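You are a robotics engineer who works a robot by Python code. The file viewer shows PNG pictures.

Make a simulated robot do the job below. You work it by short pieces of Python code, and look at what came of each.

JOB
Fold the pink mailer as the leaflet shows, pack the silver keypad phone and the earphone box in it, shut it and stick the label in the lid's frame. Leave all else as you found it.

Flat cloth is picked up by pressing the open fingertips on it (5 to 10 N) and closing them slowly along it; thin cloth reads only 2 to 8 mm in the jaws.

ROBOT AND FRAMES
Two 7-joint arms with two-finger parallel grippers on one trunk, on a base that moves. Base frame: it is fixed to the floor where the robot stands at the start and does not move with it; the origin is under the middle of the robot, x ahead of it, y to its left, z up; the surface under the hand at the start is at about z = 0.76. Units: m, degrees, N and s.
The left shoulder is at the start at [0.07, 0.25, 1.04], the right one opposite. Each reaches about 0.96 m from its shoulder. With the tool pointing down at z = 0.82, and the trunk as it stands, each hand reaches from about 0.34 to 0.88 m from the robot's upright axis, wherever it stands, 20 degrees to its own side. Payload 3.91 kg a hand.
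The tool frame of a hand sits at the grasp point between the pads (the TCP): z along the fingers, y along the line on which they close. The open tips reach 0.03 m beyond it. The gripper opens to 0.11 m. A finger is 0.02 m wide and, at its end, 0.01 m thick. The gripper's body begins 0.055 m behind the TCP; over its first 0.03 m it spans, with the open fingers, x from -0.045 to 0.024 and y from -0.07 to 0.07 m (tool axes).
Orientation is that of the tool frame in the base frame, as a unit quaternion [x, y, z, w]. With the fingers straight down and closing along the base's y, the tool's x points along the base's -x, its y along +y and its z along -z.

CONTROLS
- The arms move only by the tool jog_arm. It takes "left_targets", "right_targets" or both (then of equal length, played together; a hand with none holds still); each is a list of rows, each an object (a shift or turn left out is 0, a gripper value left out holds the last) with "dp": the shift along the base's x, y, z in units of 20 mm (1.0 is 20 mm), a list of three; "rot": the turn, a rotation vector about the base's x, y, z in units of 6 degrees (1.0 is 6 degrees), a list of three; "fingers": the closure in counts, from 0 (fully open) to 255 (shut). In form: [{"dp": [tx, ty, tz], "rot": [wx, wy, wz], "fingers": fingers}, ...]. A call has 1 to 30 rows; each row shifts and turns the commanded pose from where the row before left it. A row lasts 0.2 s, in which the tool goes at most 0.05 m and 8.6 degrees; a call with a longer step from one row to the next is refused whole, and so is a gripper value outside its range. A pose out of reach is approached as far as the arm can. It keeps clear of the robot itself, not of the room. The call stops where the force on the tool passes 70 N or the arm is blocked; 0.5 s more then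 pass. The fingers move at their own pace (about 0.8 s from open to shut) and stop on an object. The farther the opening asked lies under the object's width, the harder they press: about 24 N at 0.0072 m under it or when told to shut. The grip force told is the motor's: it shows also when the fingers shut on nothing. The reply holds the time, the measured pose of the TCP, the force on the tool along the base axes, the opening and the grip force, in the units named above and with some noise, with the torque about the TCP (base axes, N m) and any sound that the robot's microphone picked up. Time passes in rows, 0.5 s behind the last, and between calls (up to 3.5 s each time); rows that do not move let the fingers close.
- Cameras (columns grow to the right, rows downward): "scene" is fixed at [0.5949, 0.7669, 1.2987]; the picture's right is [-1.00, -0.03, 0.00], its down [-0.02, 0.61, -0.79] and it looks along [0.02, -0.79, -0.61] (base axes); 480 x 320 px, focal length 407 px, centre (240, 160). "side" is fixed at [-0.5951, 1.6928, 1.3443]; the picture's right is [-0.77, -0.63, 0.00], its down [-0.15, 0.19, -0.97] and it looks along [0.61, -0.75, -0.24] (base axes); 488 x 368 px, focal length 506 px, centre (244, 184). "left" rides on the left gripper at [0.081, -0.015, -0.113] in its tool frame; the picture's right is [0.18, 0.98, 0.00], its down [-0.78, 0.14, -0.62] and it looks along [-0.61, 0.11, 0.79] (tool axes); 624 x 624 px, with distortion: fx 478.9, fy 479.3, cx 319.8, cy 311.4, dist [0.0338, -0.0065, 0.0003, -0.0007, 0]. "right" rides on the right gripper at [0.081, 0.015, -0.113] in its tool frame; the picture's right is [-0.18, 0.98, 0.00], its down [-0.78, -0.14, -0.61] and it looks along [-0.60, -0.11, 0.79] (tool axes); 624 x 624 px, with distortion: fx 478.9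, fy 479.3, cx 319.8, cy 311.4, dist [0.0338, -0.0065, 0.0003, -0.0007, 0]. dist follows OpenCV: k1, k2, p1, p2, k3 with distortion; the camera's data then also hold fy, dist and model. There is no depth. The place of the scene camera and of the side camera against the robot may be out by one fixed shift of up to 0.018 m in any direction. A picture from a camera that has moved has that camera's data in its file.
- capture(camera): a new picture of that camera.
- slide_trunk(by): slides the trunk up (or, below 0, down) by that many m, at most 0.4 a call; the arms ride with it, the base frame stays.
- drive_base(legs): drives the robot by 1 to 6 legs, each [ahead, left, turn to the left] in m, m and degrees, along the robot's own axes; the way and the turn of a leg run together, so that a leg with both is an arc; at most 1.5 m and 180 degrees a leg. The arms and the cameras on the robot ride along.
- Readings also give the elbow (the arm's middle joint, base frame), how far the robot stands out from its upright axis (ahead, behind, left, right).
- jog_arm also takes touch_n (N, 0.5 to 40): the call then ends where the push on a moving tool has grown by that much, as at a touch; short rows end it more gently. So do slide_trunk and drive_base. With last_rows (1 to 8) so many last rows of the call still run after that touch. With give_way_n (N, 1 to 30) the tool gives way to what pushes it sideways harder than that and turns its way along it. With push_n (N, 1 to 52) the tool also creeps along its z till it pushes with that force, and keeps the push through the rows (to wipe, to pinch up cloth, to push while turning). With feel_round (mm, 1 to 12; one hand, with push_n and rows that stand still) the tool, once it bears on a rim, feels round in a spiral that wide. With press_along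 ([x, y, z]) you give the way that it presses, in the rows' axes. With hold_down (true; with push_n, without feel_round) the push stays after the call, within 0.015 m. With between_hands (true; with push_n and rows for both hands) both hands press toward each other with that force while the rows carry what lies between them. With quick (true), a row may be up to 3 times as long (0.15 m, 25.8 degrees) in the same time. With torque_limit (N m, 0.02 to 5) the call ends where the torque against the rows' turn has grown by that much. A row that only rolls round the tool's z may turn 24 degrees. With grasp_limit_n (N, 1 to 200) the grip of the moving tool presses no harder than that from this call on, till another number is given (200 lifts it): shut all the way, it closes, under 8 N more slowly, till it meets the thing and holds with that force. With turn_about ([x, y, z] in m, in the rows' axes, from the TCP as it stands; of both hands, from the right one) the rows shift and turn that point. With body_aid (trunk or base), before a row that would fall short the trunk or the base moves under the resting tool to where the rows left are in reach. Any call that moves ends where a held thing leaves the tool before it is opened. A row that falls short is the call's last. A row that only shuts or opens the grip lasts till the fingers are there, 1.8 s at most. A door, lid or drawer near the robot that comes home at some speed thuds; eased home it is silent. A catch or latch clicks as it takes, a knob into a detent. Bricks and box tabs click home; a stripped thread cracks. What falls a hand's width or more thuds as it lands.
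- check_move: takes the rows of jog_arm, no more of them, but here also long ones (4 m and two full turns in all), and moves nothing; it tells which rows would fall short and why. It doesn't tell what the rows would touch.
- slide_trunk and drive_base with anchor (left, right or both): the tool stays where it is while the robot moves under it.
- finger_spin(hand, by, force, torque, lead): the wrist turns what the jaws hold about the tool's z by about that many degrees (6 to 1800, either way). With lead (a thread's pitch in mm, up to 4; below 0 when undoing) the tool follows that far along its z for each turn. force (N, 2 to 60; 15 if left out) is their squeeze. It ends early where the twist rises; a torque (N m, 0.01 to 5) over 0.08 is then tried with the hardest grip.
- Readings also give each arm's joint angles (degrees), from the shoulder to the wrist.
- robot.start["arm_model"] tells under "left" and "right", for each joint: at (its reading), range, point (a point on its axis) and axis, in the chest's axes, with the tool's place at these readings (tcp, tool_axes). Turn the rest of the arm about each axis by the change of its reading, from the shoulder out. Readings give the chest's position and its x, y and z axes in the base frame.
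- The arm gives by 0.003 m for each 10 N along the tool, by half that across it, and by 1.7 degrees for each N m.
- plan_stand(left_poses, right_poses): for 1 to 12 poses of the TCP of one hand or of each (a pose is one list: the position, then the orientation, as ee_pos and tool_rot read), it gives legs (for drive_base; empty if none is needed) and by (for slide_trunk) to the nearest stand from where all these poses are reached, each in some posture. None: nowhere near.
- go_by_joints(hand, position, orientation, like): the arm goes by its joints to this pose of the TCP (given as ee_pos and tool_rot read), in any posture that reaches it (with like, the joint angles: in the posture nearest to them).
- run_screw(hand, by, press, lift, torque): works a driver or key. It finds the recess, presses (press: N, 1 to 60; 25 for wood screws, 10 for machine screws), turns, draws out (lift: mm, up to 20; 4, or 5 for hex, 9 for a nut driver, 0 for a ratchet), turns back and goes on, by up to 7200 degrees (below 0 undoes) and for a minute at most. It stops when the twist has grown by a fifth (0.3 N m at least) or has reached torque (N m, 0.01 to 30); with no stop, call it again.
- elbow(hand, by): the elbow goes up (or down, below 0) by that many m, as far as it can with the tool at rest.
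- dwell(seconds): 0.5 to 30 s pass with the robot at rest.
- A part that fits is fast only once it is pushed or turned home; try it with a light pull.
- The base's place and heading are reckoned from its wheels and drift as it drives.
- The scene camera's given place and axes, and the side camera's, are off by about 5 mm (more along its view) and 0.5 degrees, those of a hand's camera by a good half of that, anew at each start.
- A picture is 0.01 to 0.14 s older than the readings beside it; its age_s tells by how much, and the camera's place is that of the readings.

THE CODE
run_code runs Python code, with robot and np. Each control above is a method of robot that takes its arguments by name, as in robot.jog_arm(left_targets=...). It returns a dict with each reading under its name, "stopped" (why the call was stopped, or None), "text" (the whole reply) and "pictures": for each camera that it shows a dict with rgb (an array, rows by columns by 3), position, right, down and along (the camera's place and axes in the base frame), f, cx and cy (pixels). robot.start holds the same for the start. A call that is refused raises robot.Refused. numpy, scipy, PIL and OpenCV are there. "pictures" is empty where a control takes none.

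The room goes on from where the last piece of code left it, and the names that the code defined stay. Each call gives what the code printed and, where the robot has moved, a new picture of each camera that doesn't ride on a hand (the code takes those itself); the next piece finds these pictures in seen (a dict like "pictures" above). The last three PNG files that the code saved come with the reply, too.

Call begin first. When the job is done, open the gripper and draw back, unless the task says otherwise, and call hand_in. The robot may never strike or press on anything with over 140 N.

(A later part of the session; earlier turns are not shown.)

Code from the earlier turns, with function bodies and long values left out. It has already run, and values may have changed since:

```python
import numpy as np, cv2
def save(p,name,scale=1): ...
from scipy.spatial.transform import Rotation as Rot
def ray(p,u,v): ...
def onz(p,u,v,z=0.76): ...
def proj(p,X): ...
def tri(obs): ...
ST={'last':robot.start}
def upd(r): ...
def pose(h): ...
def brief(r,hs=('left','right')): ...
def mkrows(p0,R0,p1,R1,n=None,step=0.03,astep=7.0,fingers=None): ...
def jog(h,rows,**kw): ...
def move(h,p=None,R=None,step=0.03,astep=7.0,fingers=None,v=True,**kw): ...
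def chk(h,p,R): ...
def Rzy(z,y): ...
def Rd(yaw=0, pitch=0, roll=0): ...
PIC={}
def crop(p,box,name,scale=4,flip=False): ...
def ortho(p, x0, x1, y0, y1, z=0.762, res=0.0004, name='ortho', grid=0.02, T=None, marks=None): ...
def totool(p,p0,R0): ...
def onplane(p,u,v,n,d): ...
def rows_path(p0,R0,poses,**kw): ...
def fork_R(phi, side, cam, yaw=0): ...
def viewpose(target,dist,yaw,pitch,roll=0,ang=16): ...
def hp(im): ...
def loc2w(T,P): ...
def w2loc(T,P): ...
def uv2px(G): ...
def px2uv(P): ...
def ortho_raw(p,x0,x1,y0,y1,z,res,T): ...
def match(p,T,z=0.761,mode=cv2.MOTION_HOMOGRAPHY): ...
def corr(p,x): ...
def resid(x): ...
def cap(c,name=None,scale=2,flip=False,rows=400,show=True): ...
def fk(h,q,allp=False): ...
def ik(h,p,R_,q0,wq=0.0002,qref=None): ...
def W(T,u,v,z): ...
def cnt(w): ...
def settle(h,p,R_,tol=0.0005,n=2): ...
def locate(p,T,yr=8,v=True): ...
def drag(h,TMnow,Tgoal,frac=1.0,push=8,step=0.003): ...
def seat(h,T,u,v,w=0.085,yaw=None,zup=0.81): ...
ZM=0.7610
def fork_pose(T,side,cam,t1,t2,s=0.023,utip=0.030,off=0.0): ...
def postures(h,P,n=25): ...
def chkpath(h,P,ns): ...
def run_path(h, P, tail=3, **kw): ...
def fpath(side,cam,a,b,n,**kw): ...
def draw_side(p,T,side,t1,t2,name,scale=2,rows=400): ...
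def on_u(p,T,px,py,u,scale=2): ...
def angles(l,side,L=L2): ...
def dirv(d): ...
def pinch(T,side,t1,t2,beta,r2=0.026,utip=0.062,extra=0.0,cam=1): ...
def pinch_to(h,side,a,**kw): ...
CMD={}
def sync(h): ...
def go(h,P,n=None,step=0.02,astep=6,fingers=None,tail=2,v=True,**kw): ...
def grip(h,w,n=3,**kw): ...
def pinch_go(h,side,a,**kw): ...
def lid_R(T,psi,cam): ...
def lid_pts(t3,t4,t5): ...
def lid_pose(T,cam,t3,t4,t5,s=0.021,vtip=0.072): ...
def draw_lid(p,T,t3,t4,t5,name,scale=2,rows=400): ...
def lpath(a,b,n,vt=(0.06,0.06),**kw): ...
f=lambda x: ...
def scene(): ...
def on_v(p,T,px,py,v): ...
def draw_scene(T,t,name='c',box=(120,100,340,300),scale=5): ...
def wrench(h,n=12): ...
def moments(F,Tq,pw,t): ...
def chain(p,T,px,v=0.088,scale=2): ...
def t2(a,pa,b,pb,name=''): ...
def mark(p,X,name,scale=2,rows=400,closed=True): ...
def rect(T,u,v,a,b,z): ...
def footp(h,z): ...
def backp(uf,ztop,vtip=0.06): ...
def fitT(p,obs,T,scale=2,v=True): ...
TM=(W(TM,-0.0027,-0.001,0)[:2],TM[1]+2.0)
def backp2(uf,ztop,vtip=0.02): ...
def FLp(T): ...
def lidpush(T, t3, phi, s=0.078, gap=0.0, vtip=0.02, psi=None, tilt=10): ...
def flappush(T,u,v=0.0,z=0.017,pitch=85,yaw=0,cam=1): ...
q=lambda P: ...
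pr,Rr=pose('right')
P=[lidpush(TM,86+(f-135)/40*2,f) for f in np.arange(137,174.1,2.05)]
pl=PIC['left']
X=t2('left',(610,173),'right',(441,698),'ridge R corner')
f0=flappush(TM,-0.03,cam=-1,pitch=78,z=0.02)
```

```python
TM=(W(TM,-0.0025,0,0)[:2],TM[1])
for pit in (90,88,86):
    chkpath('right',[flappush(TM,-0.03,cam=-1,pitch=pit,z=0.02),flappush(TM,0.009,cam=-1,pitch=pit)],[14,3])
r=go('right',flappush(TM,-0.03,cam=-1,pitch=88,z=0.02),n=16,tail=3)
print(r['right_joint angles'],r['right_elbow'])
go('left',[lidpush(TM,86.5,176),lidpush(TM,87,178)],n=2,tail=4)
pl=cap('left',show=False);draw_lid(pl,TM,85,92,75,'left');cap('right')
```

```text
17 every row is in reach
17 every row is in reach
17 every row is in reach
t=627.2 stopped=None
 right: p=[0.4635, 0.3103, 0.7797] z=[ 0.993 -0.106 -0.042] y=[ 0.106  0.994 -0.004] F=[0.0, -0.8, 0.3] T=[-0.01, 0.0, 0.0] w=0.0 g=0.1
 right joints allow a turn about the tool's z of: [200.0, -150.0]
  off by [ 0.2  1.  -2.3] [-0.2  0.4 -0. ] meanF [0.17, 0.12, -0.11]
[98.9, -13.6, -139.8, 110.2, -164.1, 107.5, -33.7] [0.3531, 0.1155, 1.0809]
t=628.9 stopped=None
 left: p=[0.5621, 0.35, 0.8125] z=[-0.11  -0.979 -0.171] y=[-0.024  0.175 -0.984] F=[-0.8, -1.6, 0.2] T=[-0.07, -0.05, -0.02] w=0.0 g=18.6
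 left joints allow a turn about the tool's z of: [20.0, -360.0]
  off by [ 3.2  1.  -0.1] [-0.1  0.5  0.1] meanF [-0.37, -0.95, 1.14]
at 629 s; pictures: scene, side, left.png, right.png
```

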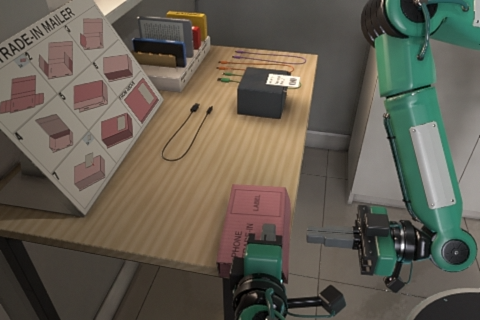

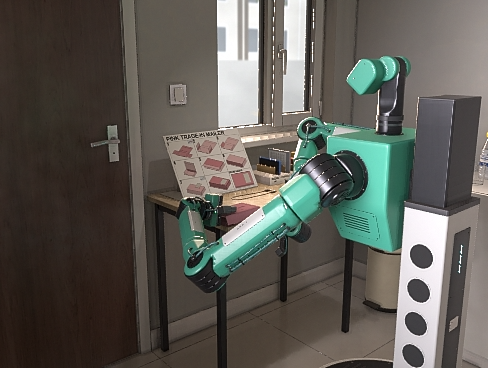

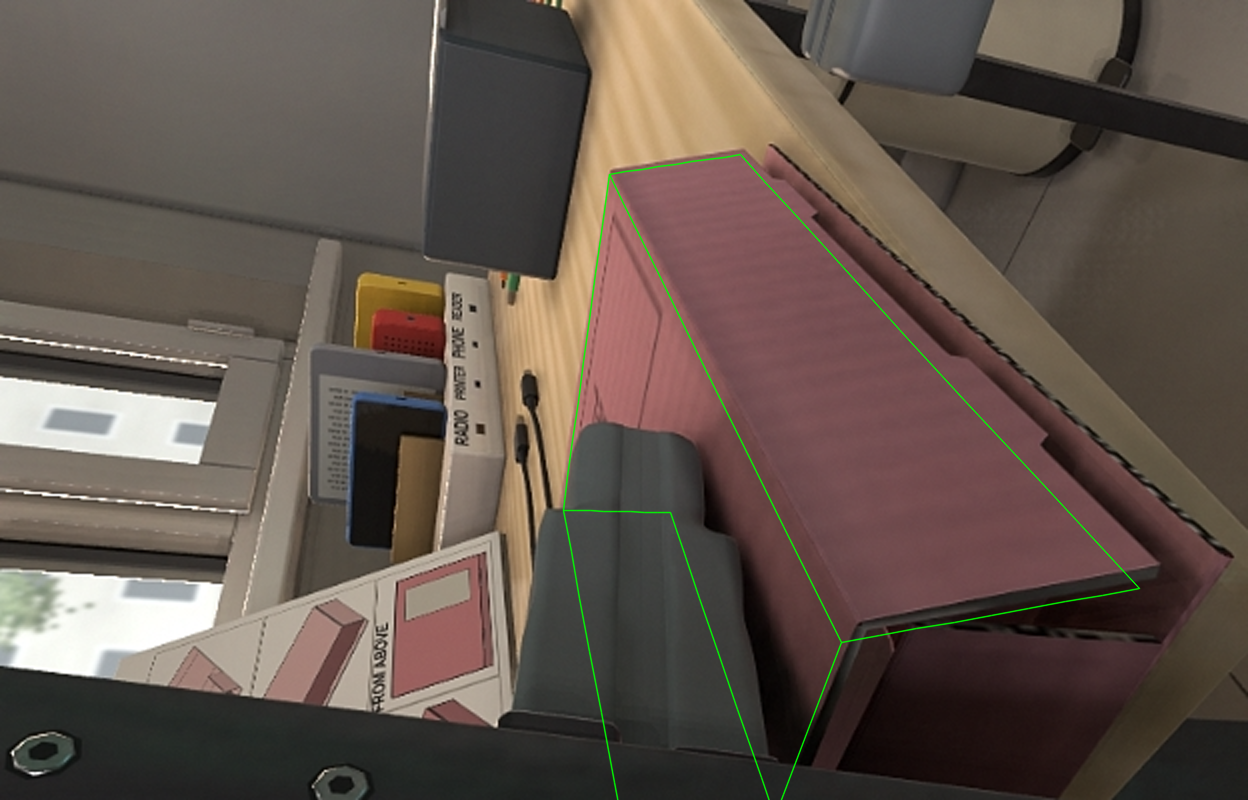

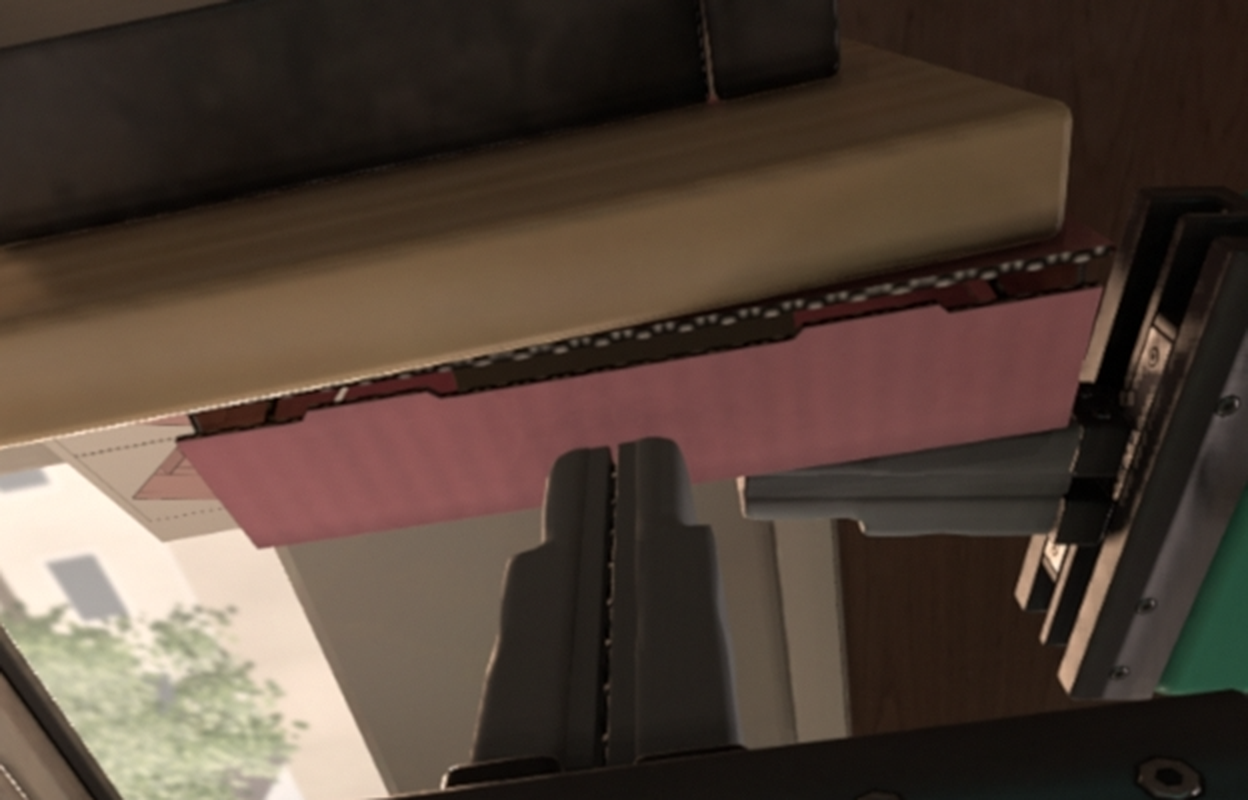

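```python
chain(pl,TM,[(858,630),(1157,571)])
print(w2loc(TM,onz(pl,770/2-.25,146/2-.25,ZM)),w2loc(TM,onz(pl,1229/2-.25,554/2-.25,ZM)))
for a,b,n in [((1229,554),(1112,250),'FL'),((1157,570),(1100,286),'flapL'),((743,151),(178,438),'flapR'),((858,628),(1066,426),'ridgeL'),((610,172),(258,547),'ridgeR'),((1043,443),(942,306),'tabL')]:
    X=t2('left',a,'right',b,n);print('   ',w2loc(TM,X)-[0,0,ZM])
go('right',flappush(TM,-0.004,cam=-1,pitch=88,z=0.018),step=0.006,tail=4)
print('tip',w2loc(TM,pose('right')[0]+pose('right')[1].apply([0,0,0.03]))-[0,0,ZM])
cap('left');cap('right')
```

```text
[[0.0108, 0.0377], [0.0, 0.0067]] abs [-109.3] len [0.0328]
[[-0.0004 -0.091   0.761 ]] [[-0.0032  0.0884  0.761 ]]
FL [0.529  0.3912 0.7618] TT [-0.0093  0.0061  0.7618] [array([-2.9, -1.1]), array([ 1.5, -1.3])]
    [[-0.0033  0.0883  0.0008]]
flapL [0.5319 0.3906 0.7688] TT [-0.0063  0.0061  0.7688] [array([-2.7, -1.2]), array([ 1.3, -1.3])]
    [[-0.0004  0.0881  0.0078]]
flapR [0.515  0.2129 0.7681] TT [ 0.0091 -0.1718  0.7681] [array([-0.6, -0.7]), array([ 0.2, -1.1])]
    [[ 0.0016 -0.0904  0.0071]]
ridgeL [0.542  0.3897 0.8001] TT [0.0038 0.007  0.8001] [array([-3.9, -2.6]), array([ 1.5, -2. ])]
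    [[0.0098 0.0882 0.0391]]
ridgeR [0.5254 0.2112 0.7999] TT [ 0.0197 -0.1715  0.7999] [array([-0.9, -1.1]), array([ 0.2, -1.4])]
    [[ 0.0121 -0.091   0.0389]]
tabL [0.5289 0.363  0.7672] TT [-0.0043 -0.0216  0.7672] [array([-1.9, -1.1]), array([ 1. , -1.3])]
    [[-0.0005  0.0604  0.0062]]
t=630.8 stopped=None
 right: p=[0.4899, 0.3066, 0.7775] z=[ 0.993 -0.106 -0.042] y=[ 0.106  0.994 -0.004] F=[1.0, -0.3, -0.3] T=[0.03, 0.0, 0.01] w=0.0 g=0.1
 right joints allow a turn about the tool's z of: [200.0, -140.0]
  off by [ 0.7  0.  -2.5] [-0.2  0.4 -0. ] meanF [-0.08, -0.22, -0.05]
tip [[-0.0033  0.0001  0.0152]]
at 631 s; pictures: scene, side, left.png, right.png
```

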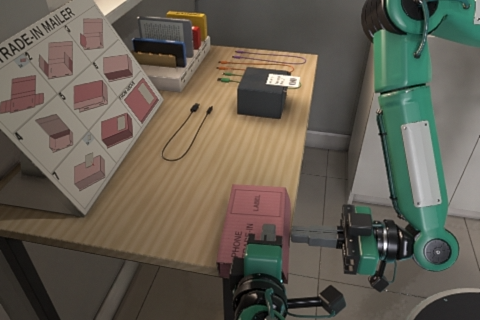

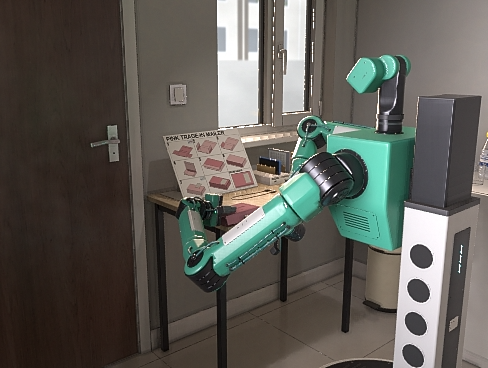

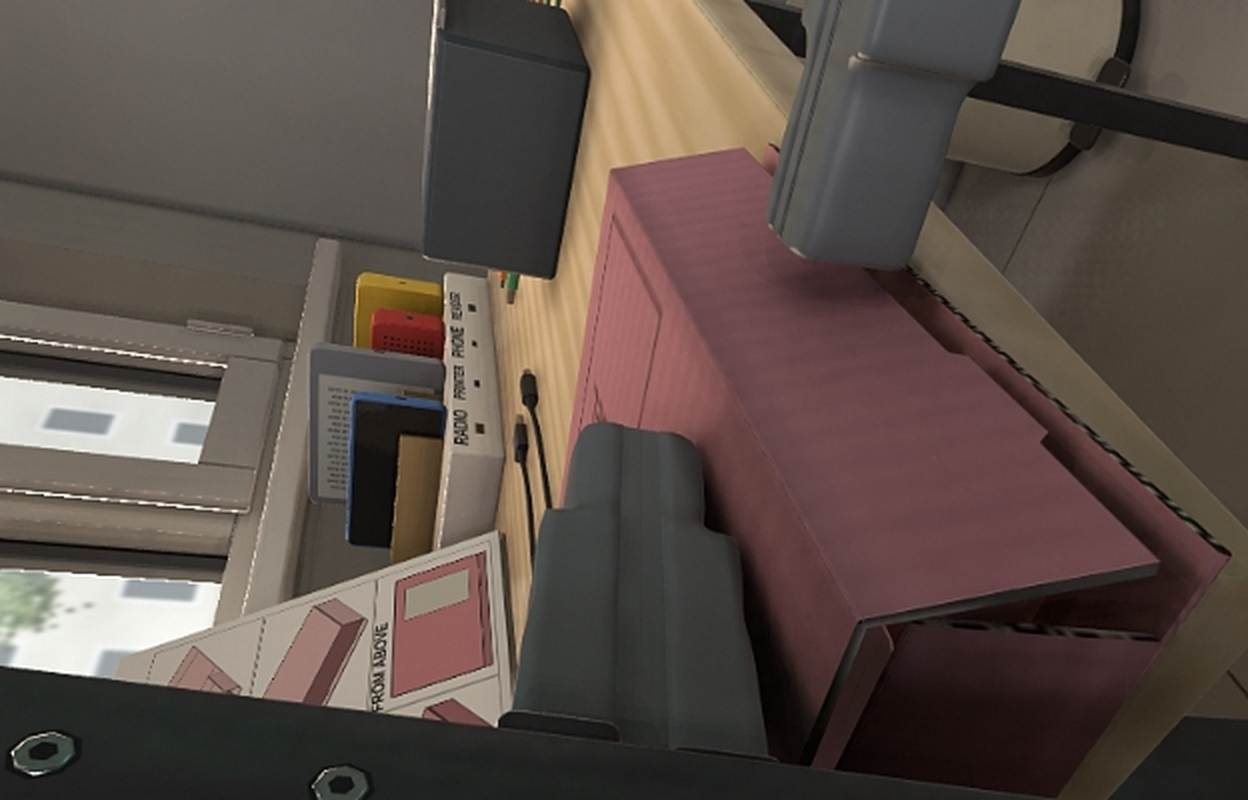

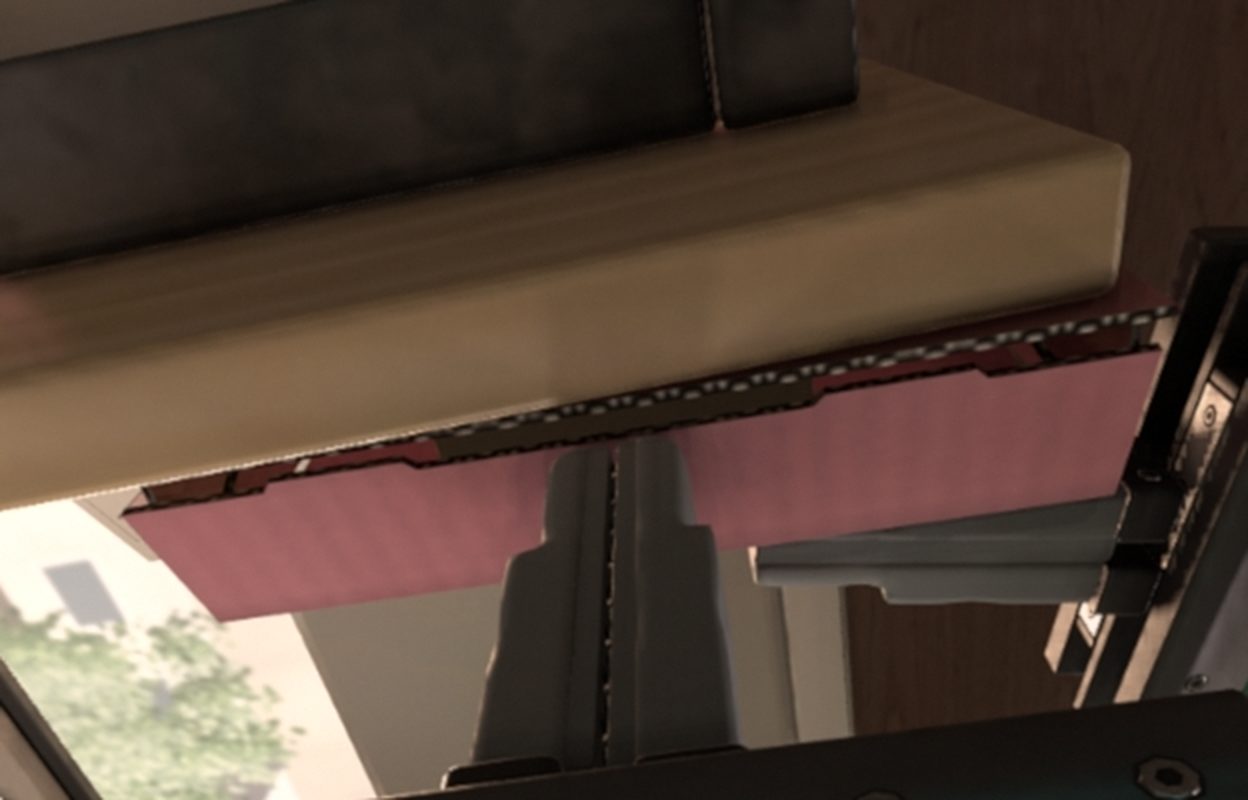

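```python
TM=(W(TM,-0.002,-0.0005,0)[:2],TM[1]+0.8)
def tipl(h): return w2loc(TM,pose(h)[0]+pose(h)[1].apply([0,0,0.03]))[0]-[0,0,ZM]
def prof(pl):
    mark(pl,FLp(TM),'left')
for u in (0.003,0.0055,0.0075):
    go('right',flappush(TM,u,cam=-1,pitch=88.5,z=0.019),n=2,tail=4);print('tip',tipl('right'),'leftF',ST['last']['left_mean force'])
pl=cap('left',show=False);prof(pl);cap('right')
```

```text
t=632.1 stopped=None
 right: p=[0.4941, 0.3063, 0.7786] z=[ 0.996 -0.088 -0.027] y=[ 0.088  0.996 -0.004] F=[-1.1, -0.1, 0.6] T=[-0.03, -0.04, -0.01] w=0.0 g=0.1
 right joints allow a turn about the tool's z of: [200.0, -140.0]
  off by [ 0.1  1.1 -2.2] [-0.2  0.1  0.3] meanF [-0.92, 0.1, -0.06]
tip [0.0029 0.0013 0.0168] leftF [0.69, -0.01, 0.59]
t=633.4 stopped=None
 right: p=[0.4979, 0.3059, 0.7779] z=[ 0.996 -0.086 -0.028] y=[ 0.086  0.996 -0.003] F=[-1.3, -0.5, 0.5] T=[0.02, 0.02, 0.0] w=0.0 g=0.0
 right joints allow a turn about the tool's z of: [200.0, -140.0]
  off by [ 1.4  1.  -2.9] [-0.1  0.1  0.3] meanF [-1.46, 0.18, -0.4]
tip [0.0068 0.0013 0.0161] leftF [1.03, -0.18, 1.01]
t=634.7 stopped=None
 right: p=[0.499, 0.3049, 0.7797] z=[ 0.996 -0.088 -0.03 ] y=[ 0.088  0.996 -0.004] F=[-0.8, -0.1, -0.3] T=[0.03, 0.02, 0.02] w=0.0 g=0.1
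 right joints allow a turn about the tool's z of: [200.0, -140.0]
  off by [ 0.5  0.1 -1.1] [-0.2  0.2  0.3] meanF [-0.6, -0.19, 0.22]
tip [0.008  0.0003 0.0178] leftF [0.05, 0.13, 0.61]
at 635 s; pictures: scene, side, left.png, right.png
```

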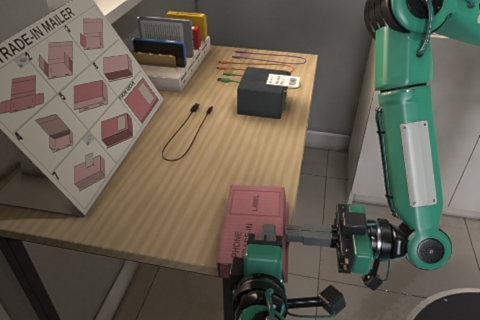

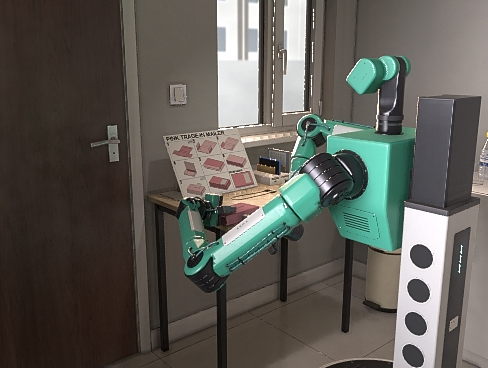

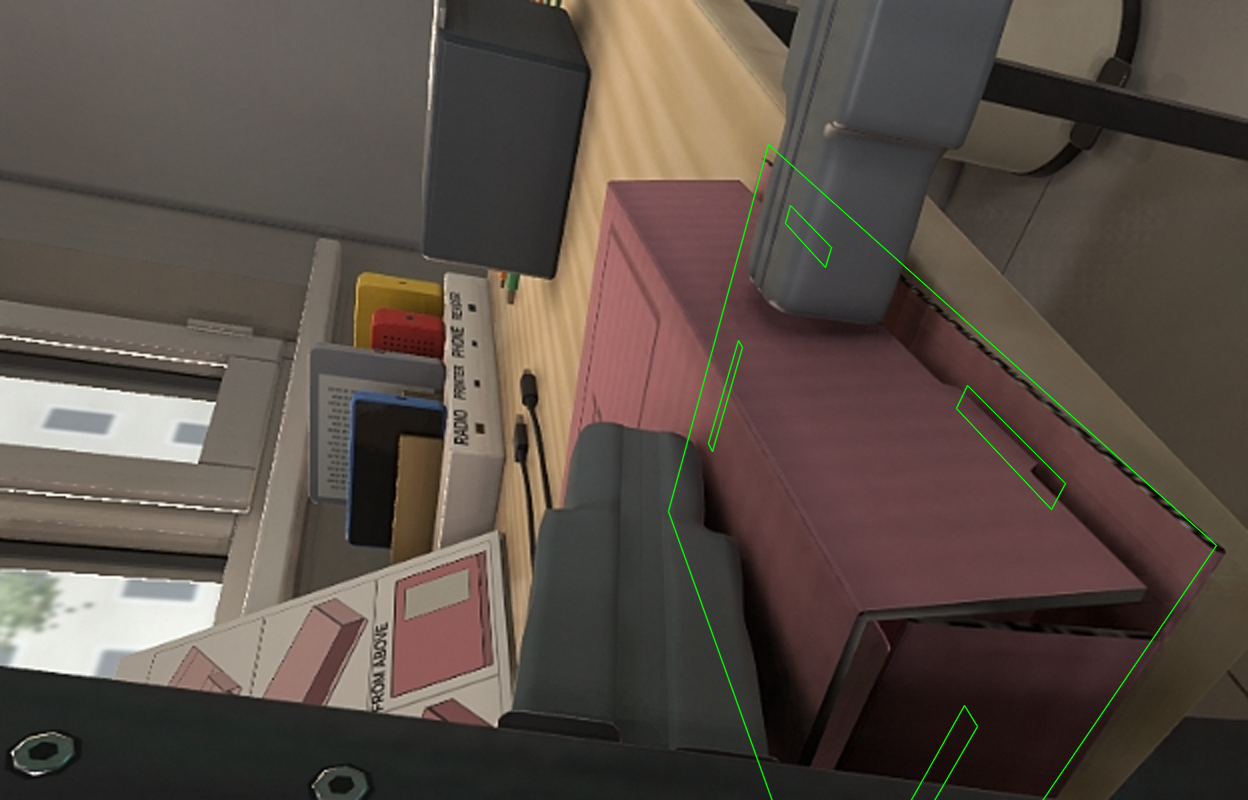

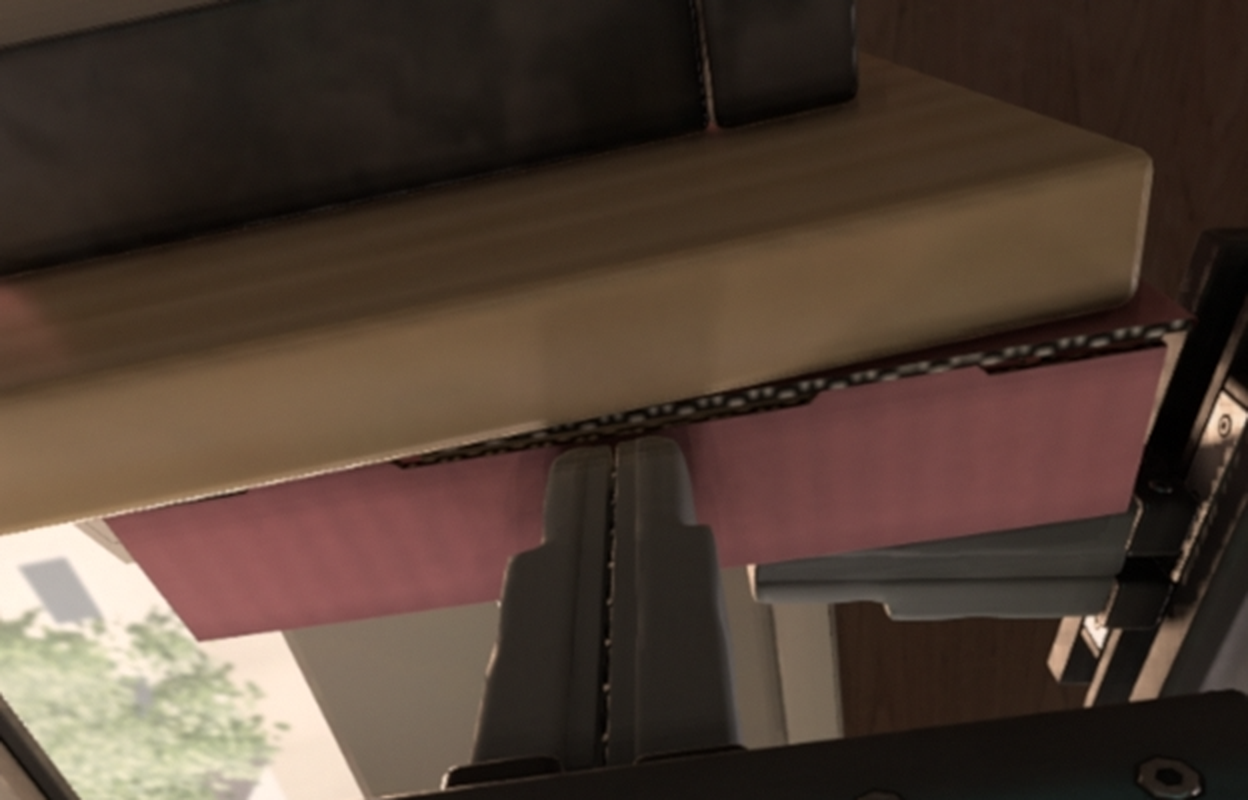

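```python
for n,px in [('FL',(1225,553)),('flap end out',(1144,590)),('flap end in',(1144,601)),('ridge',(862,614)),('wall bot',(1160,640)),('wall top',(897,624))]:
    print(n,on_v(pl,TM,px[0]/2-.25,px[1]/2-.25,0.0886))
for a,b,n in [((1225,553),(1192,322),'FL'),((1144,590),(1165,345),'flapL'),((862,614),(1126,511),'ridgeL'),((608,183),(199,640),'ridgeR')]:
    X=t2('left',a,'right',b,n);print('   ',w2loc(TM,X)-[0,0,ZM])
crop(pl,(420,150,624,400),'c',5)
```

```text
FL [ 0.0004 -0.0002]
flap end out [0.006  0.0066]
flap end in [0.0074 0.0057]
ridge [0.012 0.038]
wall bot [0.0125 0.0003]
wall top [0.013  0.0335]
FL [0.5289 0.3919 0.7626] TT [-0.0095  0.0068  0.7626] [array([-2.2, -0.8]), array([ 1.4, -1.1])]
    [[-0.0003  0.0896  0.0016]]
flapL [0.5347 0.3908 0.7683] TT [-0.0035  0.0067  0.7683] [array([-1. , -0.5]), array([ 0.6, -0.6])]
    [[0.0056 0.089  0.0073]]
ridgeL [0.5401 0.3907 0.8004] TT [0.0017 0.0077 0.8004] [array([-2.9, -2.1]), array([ 1.4, -1.7])]
    [[0.011  0.0894 0.0394]]
ridgeR [0.5273 0.2136 0.8006] TT [ 0.0211 -0.1689  0.8006] [array([-1.6, -2.4]), array([ 0.6, -3.2])]
    [[ 0.0146 -0.0881  0.0396]]
at 635 s; pictures: c.png
```

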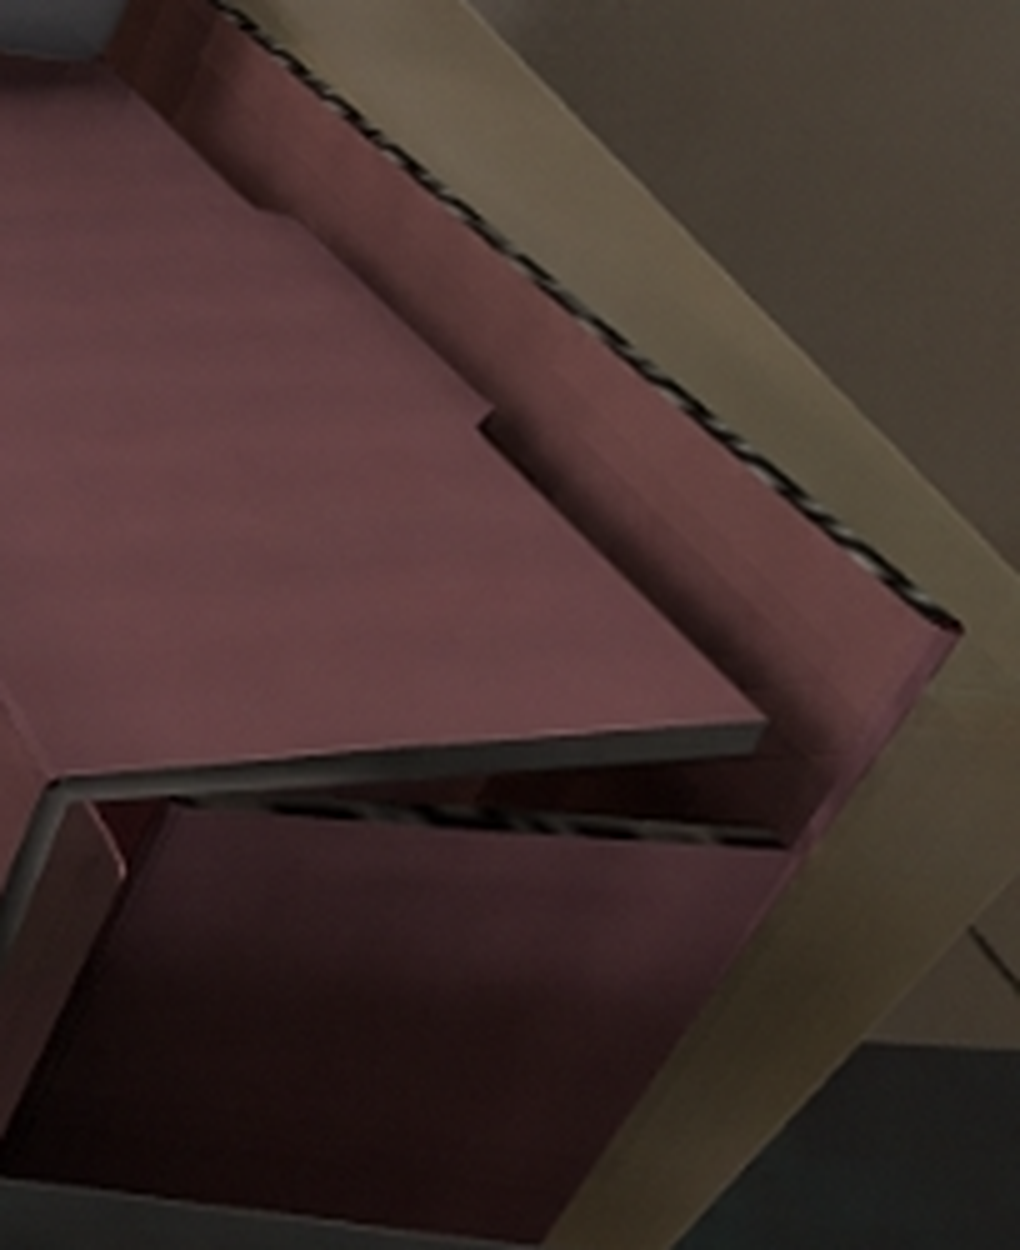

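```python
eu=np.array([np.cos(np.radians(TM[1])),np.sin(np.radians(TM[1])),0]);ev=np.array([-eu[1],eu[0],0])
def stepL(dz,du=0):
    r=go('left',(CMD['left'][0]+[0,0,dz]+du*eu,None),n=2,tail=4,v=False);print('L tip',tipl('left'),r['left_mean force'],'R',r['right_mean force'],'click' in r['text']);return r
def stepR(du,dz=0):
    r=go('right',(CMD['right'][0]+[0,0,dz]+du*eu,None),n=2,tail=4,v=False);print('R tip',tipl('right'),r['right_mean force'],'L',r['left_mean force'],'click' in r['text']);return r
stepL(-0.0025,-0.001);stepR(0.002)
pl=cap('left',show=False);crop(pl,(360,60,624,400),'a',3.5)
stepL(-0.002,-0.0005)
pl=cap('left',show=False);crop(pl,(360,60,624,400),'b',3.5);cap('right')
```

```text
L tip [0.0332 0.0231 0.0442] [1.9, 0.79, 2.28] R [-1.51, 0.16, -0.64] False
R tip [0.0112 0.002  0.0158] [-2.23, -0.17, -0.68] L [1.12, 0.98, 2.92] False
t=638.6 stopped=None
 left: p=[0.5584, 0.3509, 0.81] z=[-0.111 -0.979 -0.17 ] y=[-0.02   0.173 -0.985] F=[0.2, 0.5, 4.6] T=[-0.09, -0.03, 0.02] w=0.0 g=18.3
 left joints allow a turn about the tool's z of: [20.0, -360.0] | heard: click, click
  off by [1.  1.8 1.9] [-0.2  0.3  0. ] meanF [0.29, 0.94, 4.56]
L tip [0.0323 0.0219 0.0439] [0.29, 0.94, 4.56] R [-0.19, 0.06, -0.24] True
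at 639 s; pictures: scene, side, a.png, b.png, right.png
```

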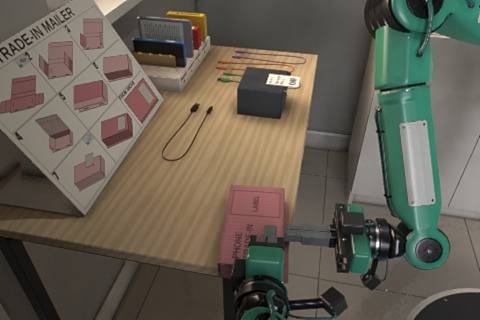

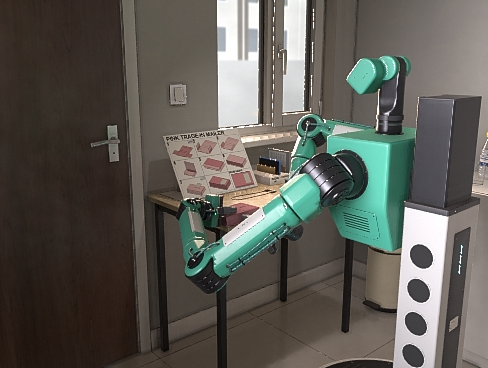

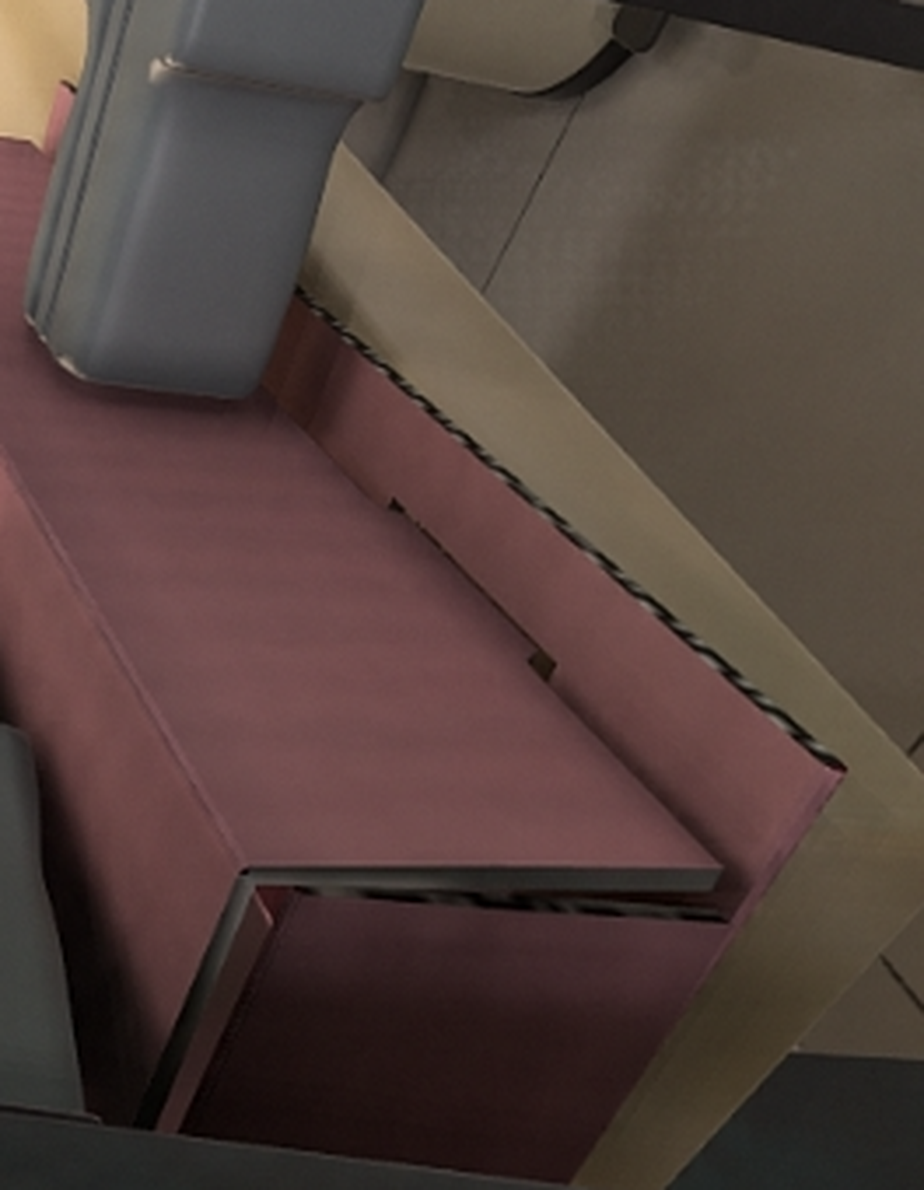

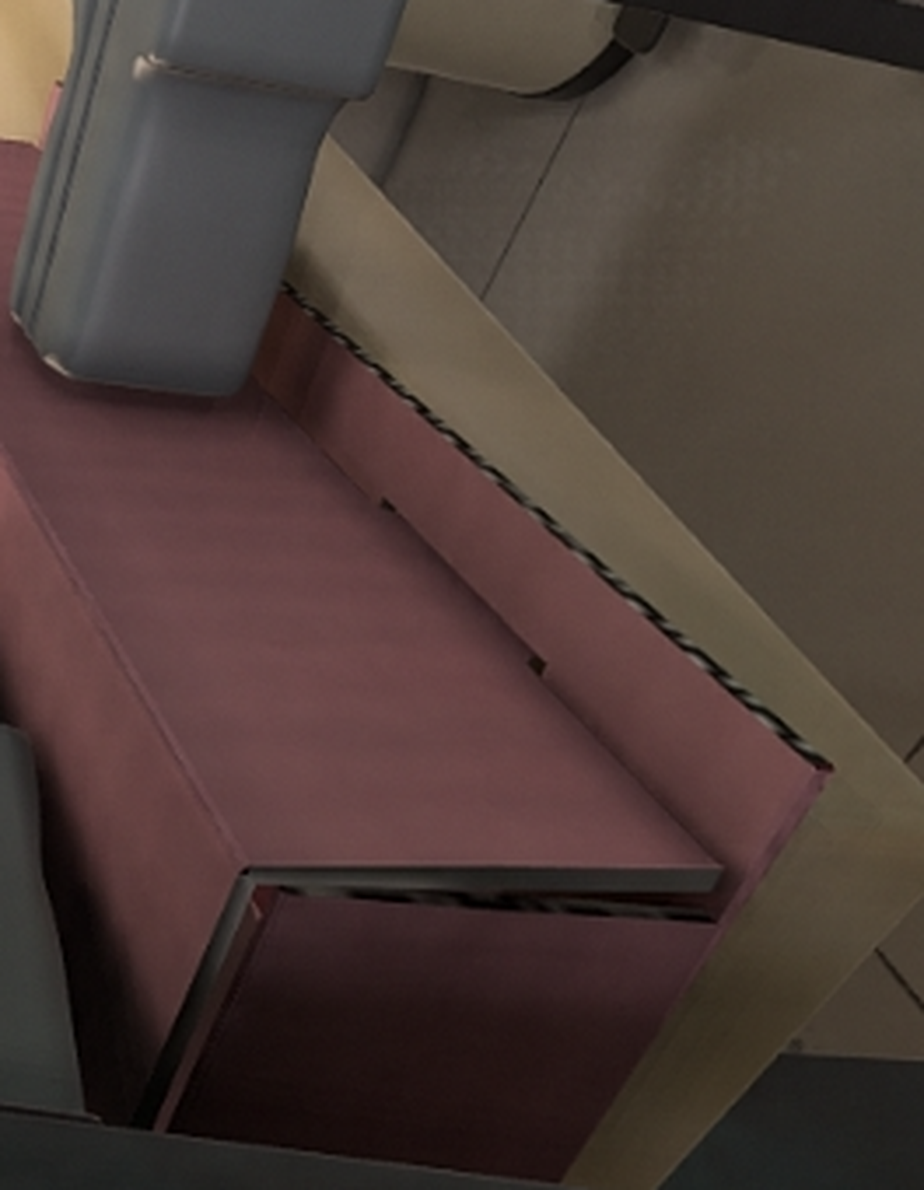

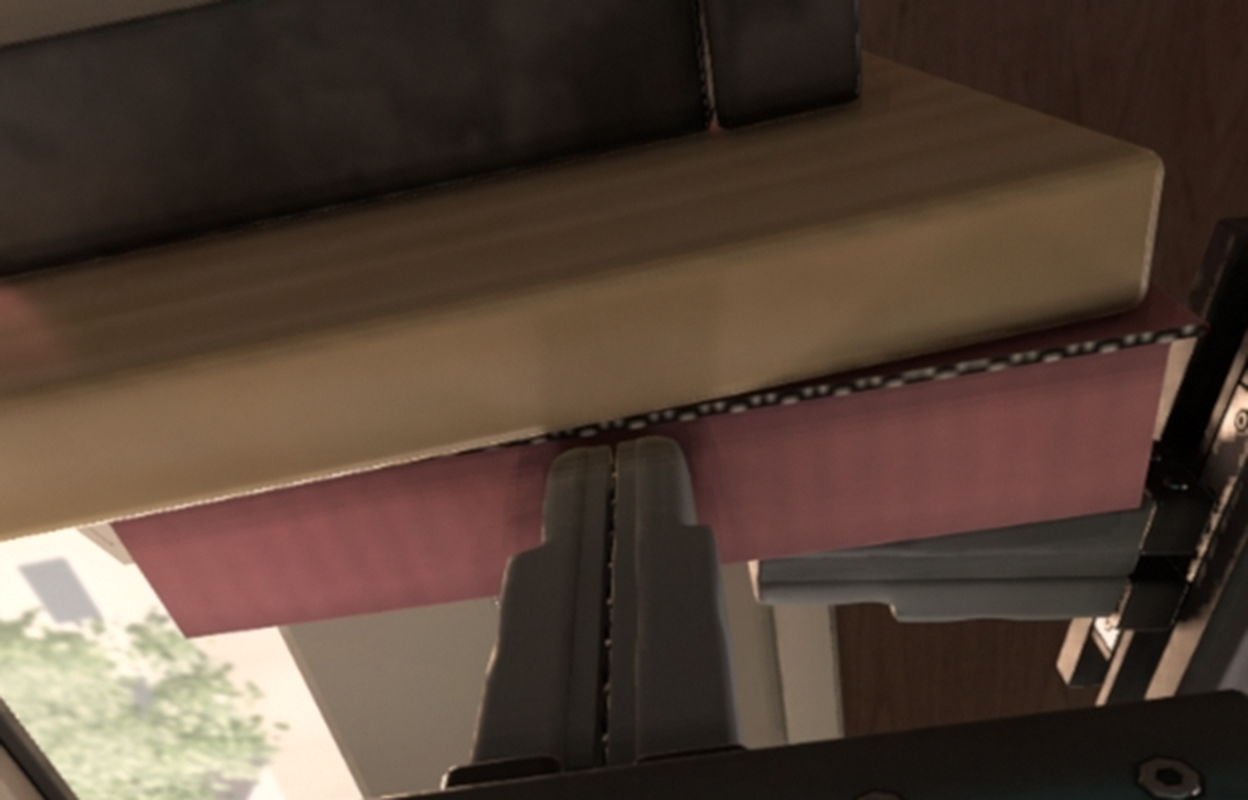

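```python
go('right',(CMD['right'][0]-0.06*eu+[0,0,0.005],None),step=0.015,v=False)
go('left',(CMD['left'][0]+[0,0,0.008],None),n=3,tail=4)
go('left',(CMD['left'][0]+[0,0,0.02]+0.05*ev,None),step=0.015,tail=4)
cap('left');p=scene();crop(p,(180,140,340,310),'c',6)
```

```text
t=641.6 stopped=None
 left: p=[0.5599, 0.3497, 0.8164] z=[-0.112 -0.979 -0.171] y=[-0.021  0.175 -0.984] F=[-0.2, -0.3, -0.3] T=[-0.01, 0.01, -0.03] w=0.0 g=19.0
 left joints allow a turn about the tool's z of: [20.0, -360.0]
  off by [2.5 0.6 0.3] [-0.1  0.3 -0.1] meanF [0.06, -0.02, -0.02]
t=643.3 stopped=None
 left: p=[0.5612, 0.4, 0.8368] z=[-0.112 -0.979 -0.171] y=[-0.021  0.175 -0.984] F=[0.0, 0.2, 0.0] T=[-0.01, 0.0, -0.03] w=0.0 g=18.1
 left joints allow a turn about the tool's z of: [20.0, -360.0]
  off by [-0.8  1.1  0.7] [-0.1  0.3 -0.1] meanF [0.28, 0.24, -0.26]
at 643 s; pictures: scene, side, left.png, c.png
```

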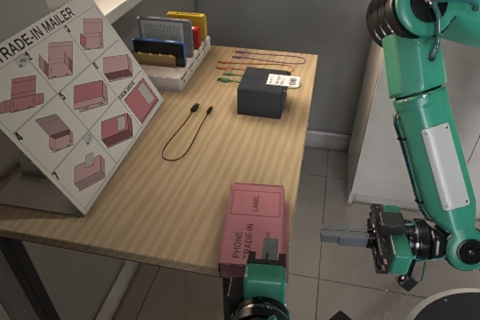

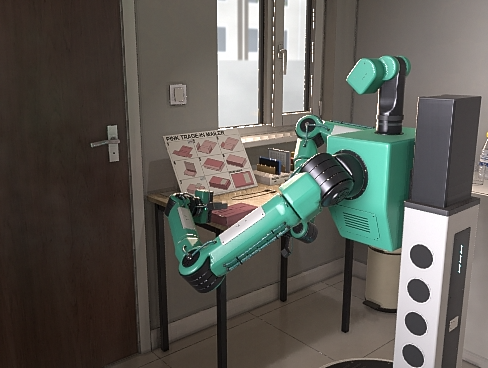

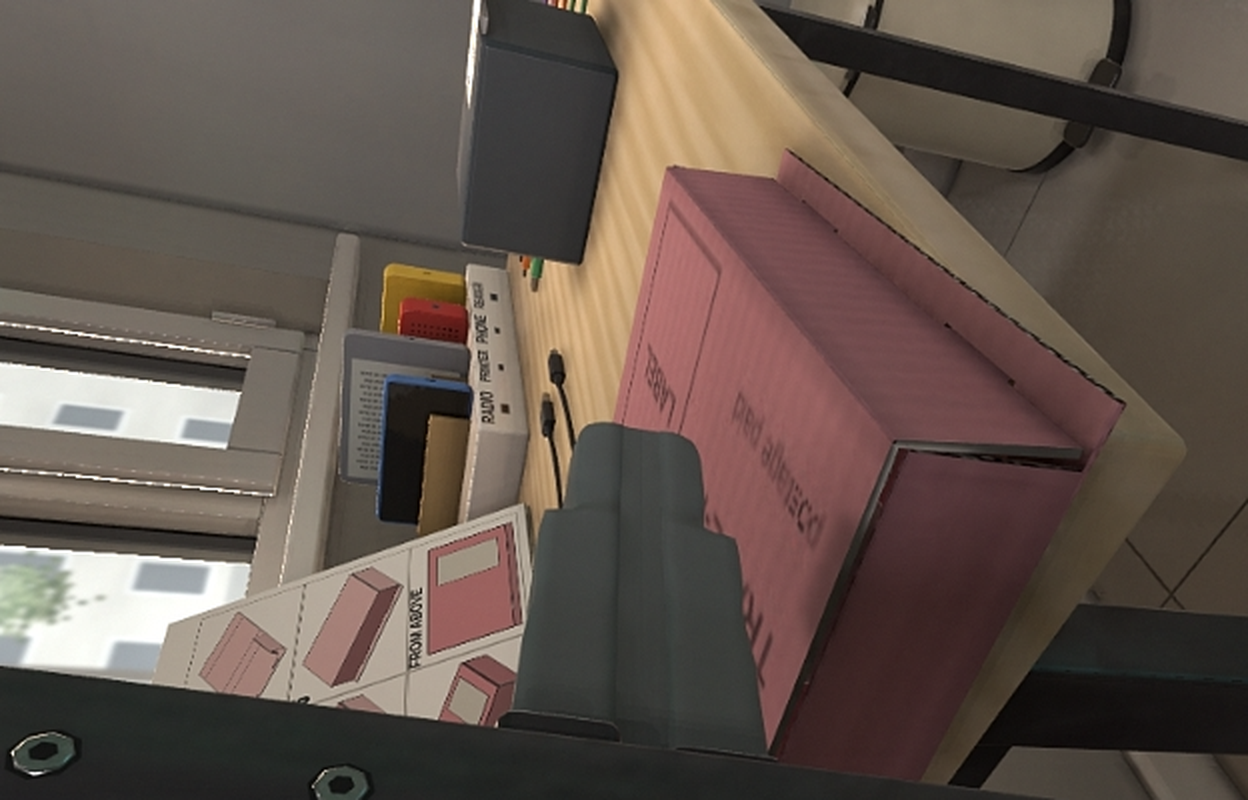

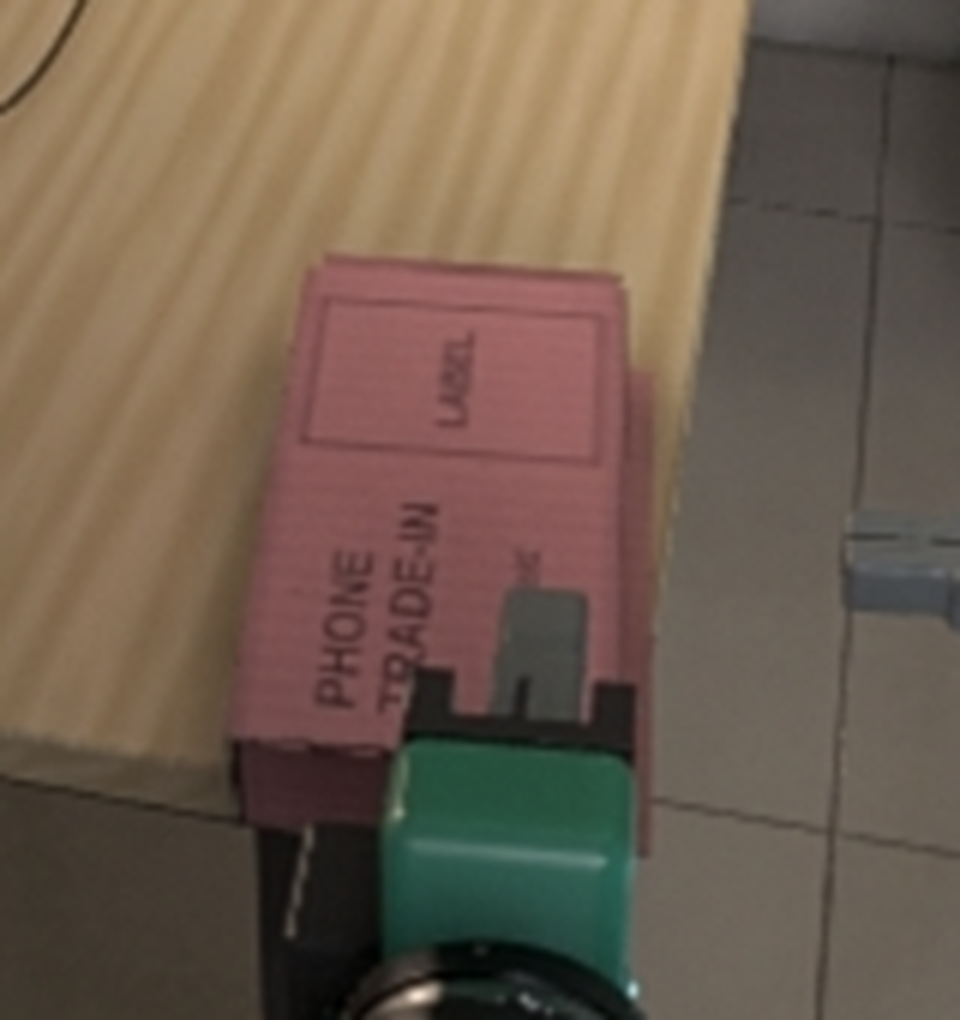

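```python
go('left',(CMD['left'][0]+[0,0,0.01]+0.06*ev,None),step=0.025,v=False)
vp=viewpose(W(TM,0.04,-0.09,0.785),0.2,TM[1]+5,50)
print(w2loc(TM,vp[0]))
chkpath('right',[(CMD['right'][0]+[0,0,0.04],CMD['right'][1]),vp],[2,10])
go('right',[(CMD['right'][0]+[0,0,0.04],CMD['right'][1]),vp],step=0.025,fingers=0,tail=4)
cap('right',flip=True);cap('left')
```

```text
[[-0.0103 -0.0944  0.8395]]
12 every row is in reach
t=647.2 stopped=None
 right: p=[0.5002, 0.2084, 0.8392] z=[ 0.764 -0.003 -0.645] y=[ 0.003  1.    -0.001] F=[-0.2, 0.1, 0.0] T=[0.03, -0.03, 0.01] w=0.1097 g=0.1
 right joints allow a turn about the tool's z of: [290.0, -130.0]
  off by [-1.8 -1.2 -0.3] [-0.1  0.2  0.1] meanF [0.18, -0.14, -0.02]
at 647 s; pictures: scene, side, right.png, left.png
```

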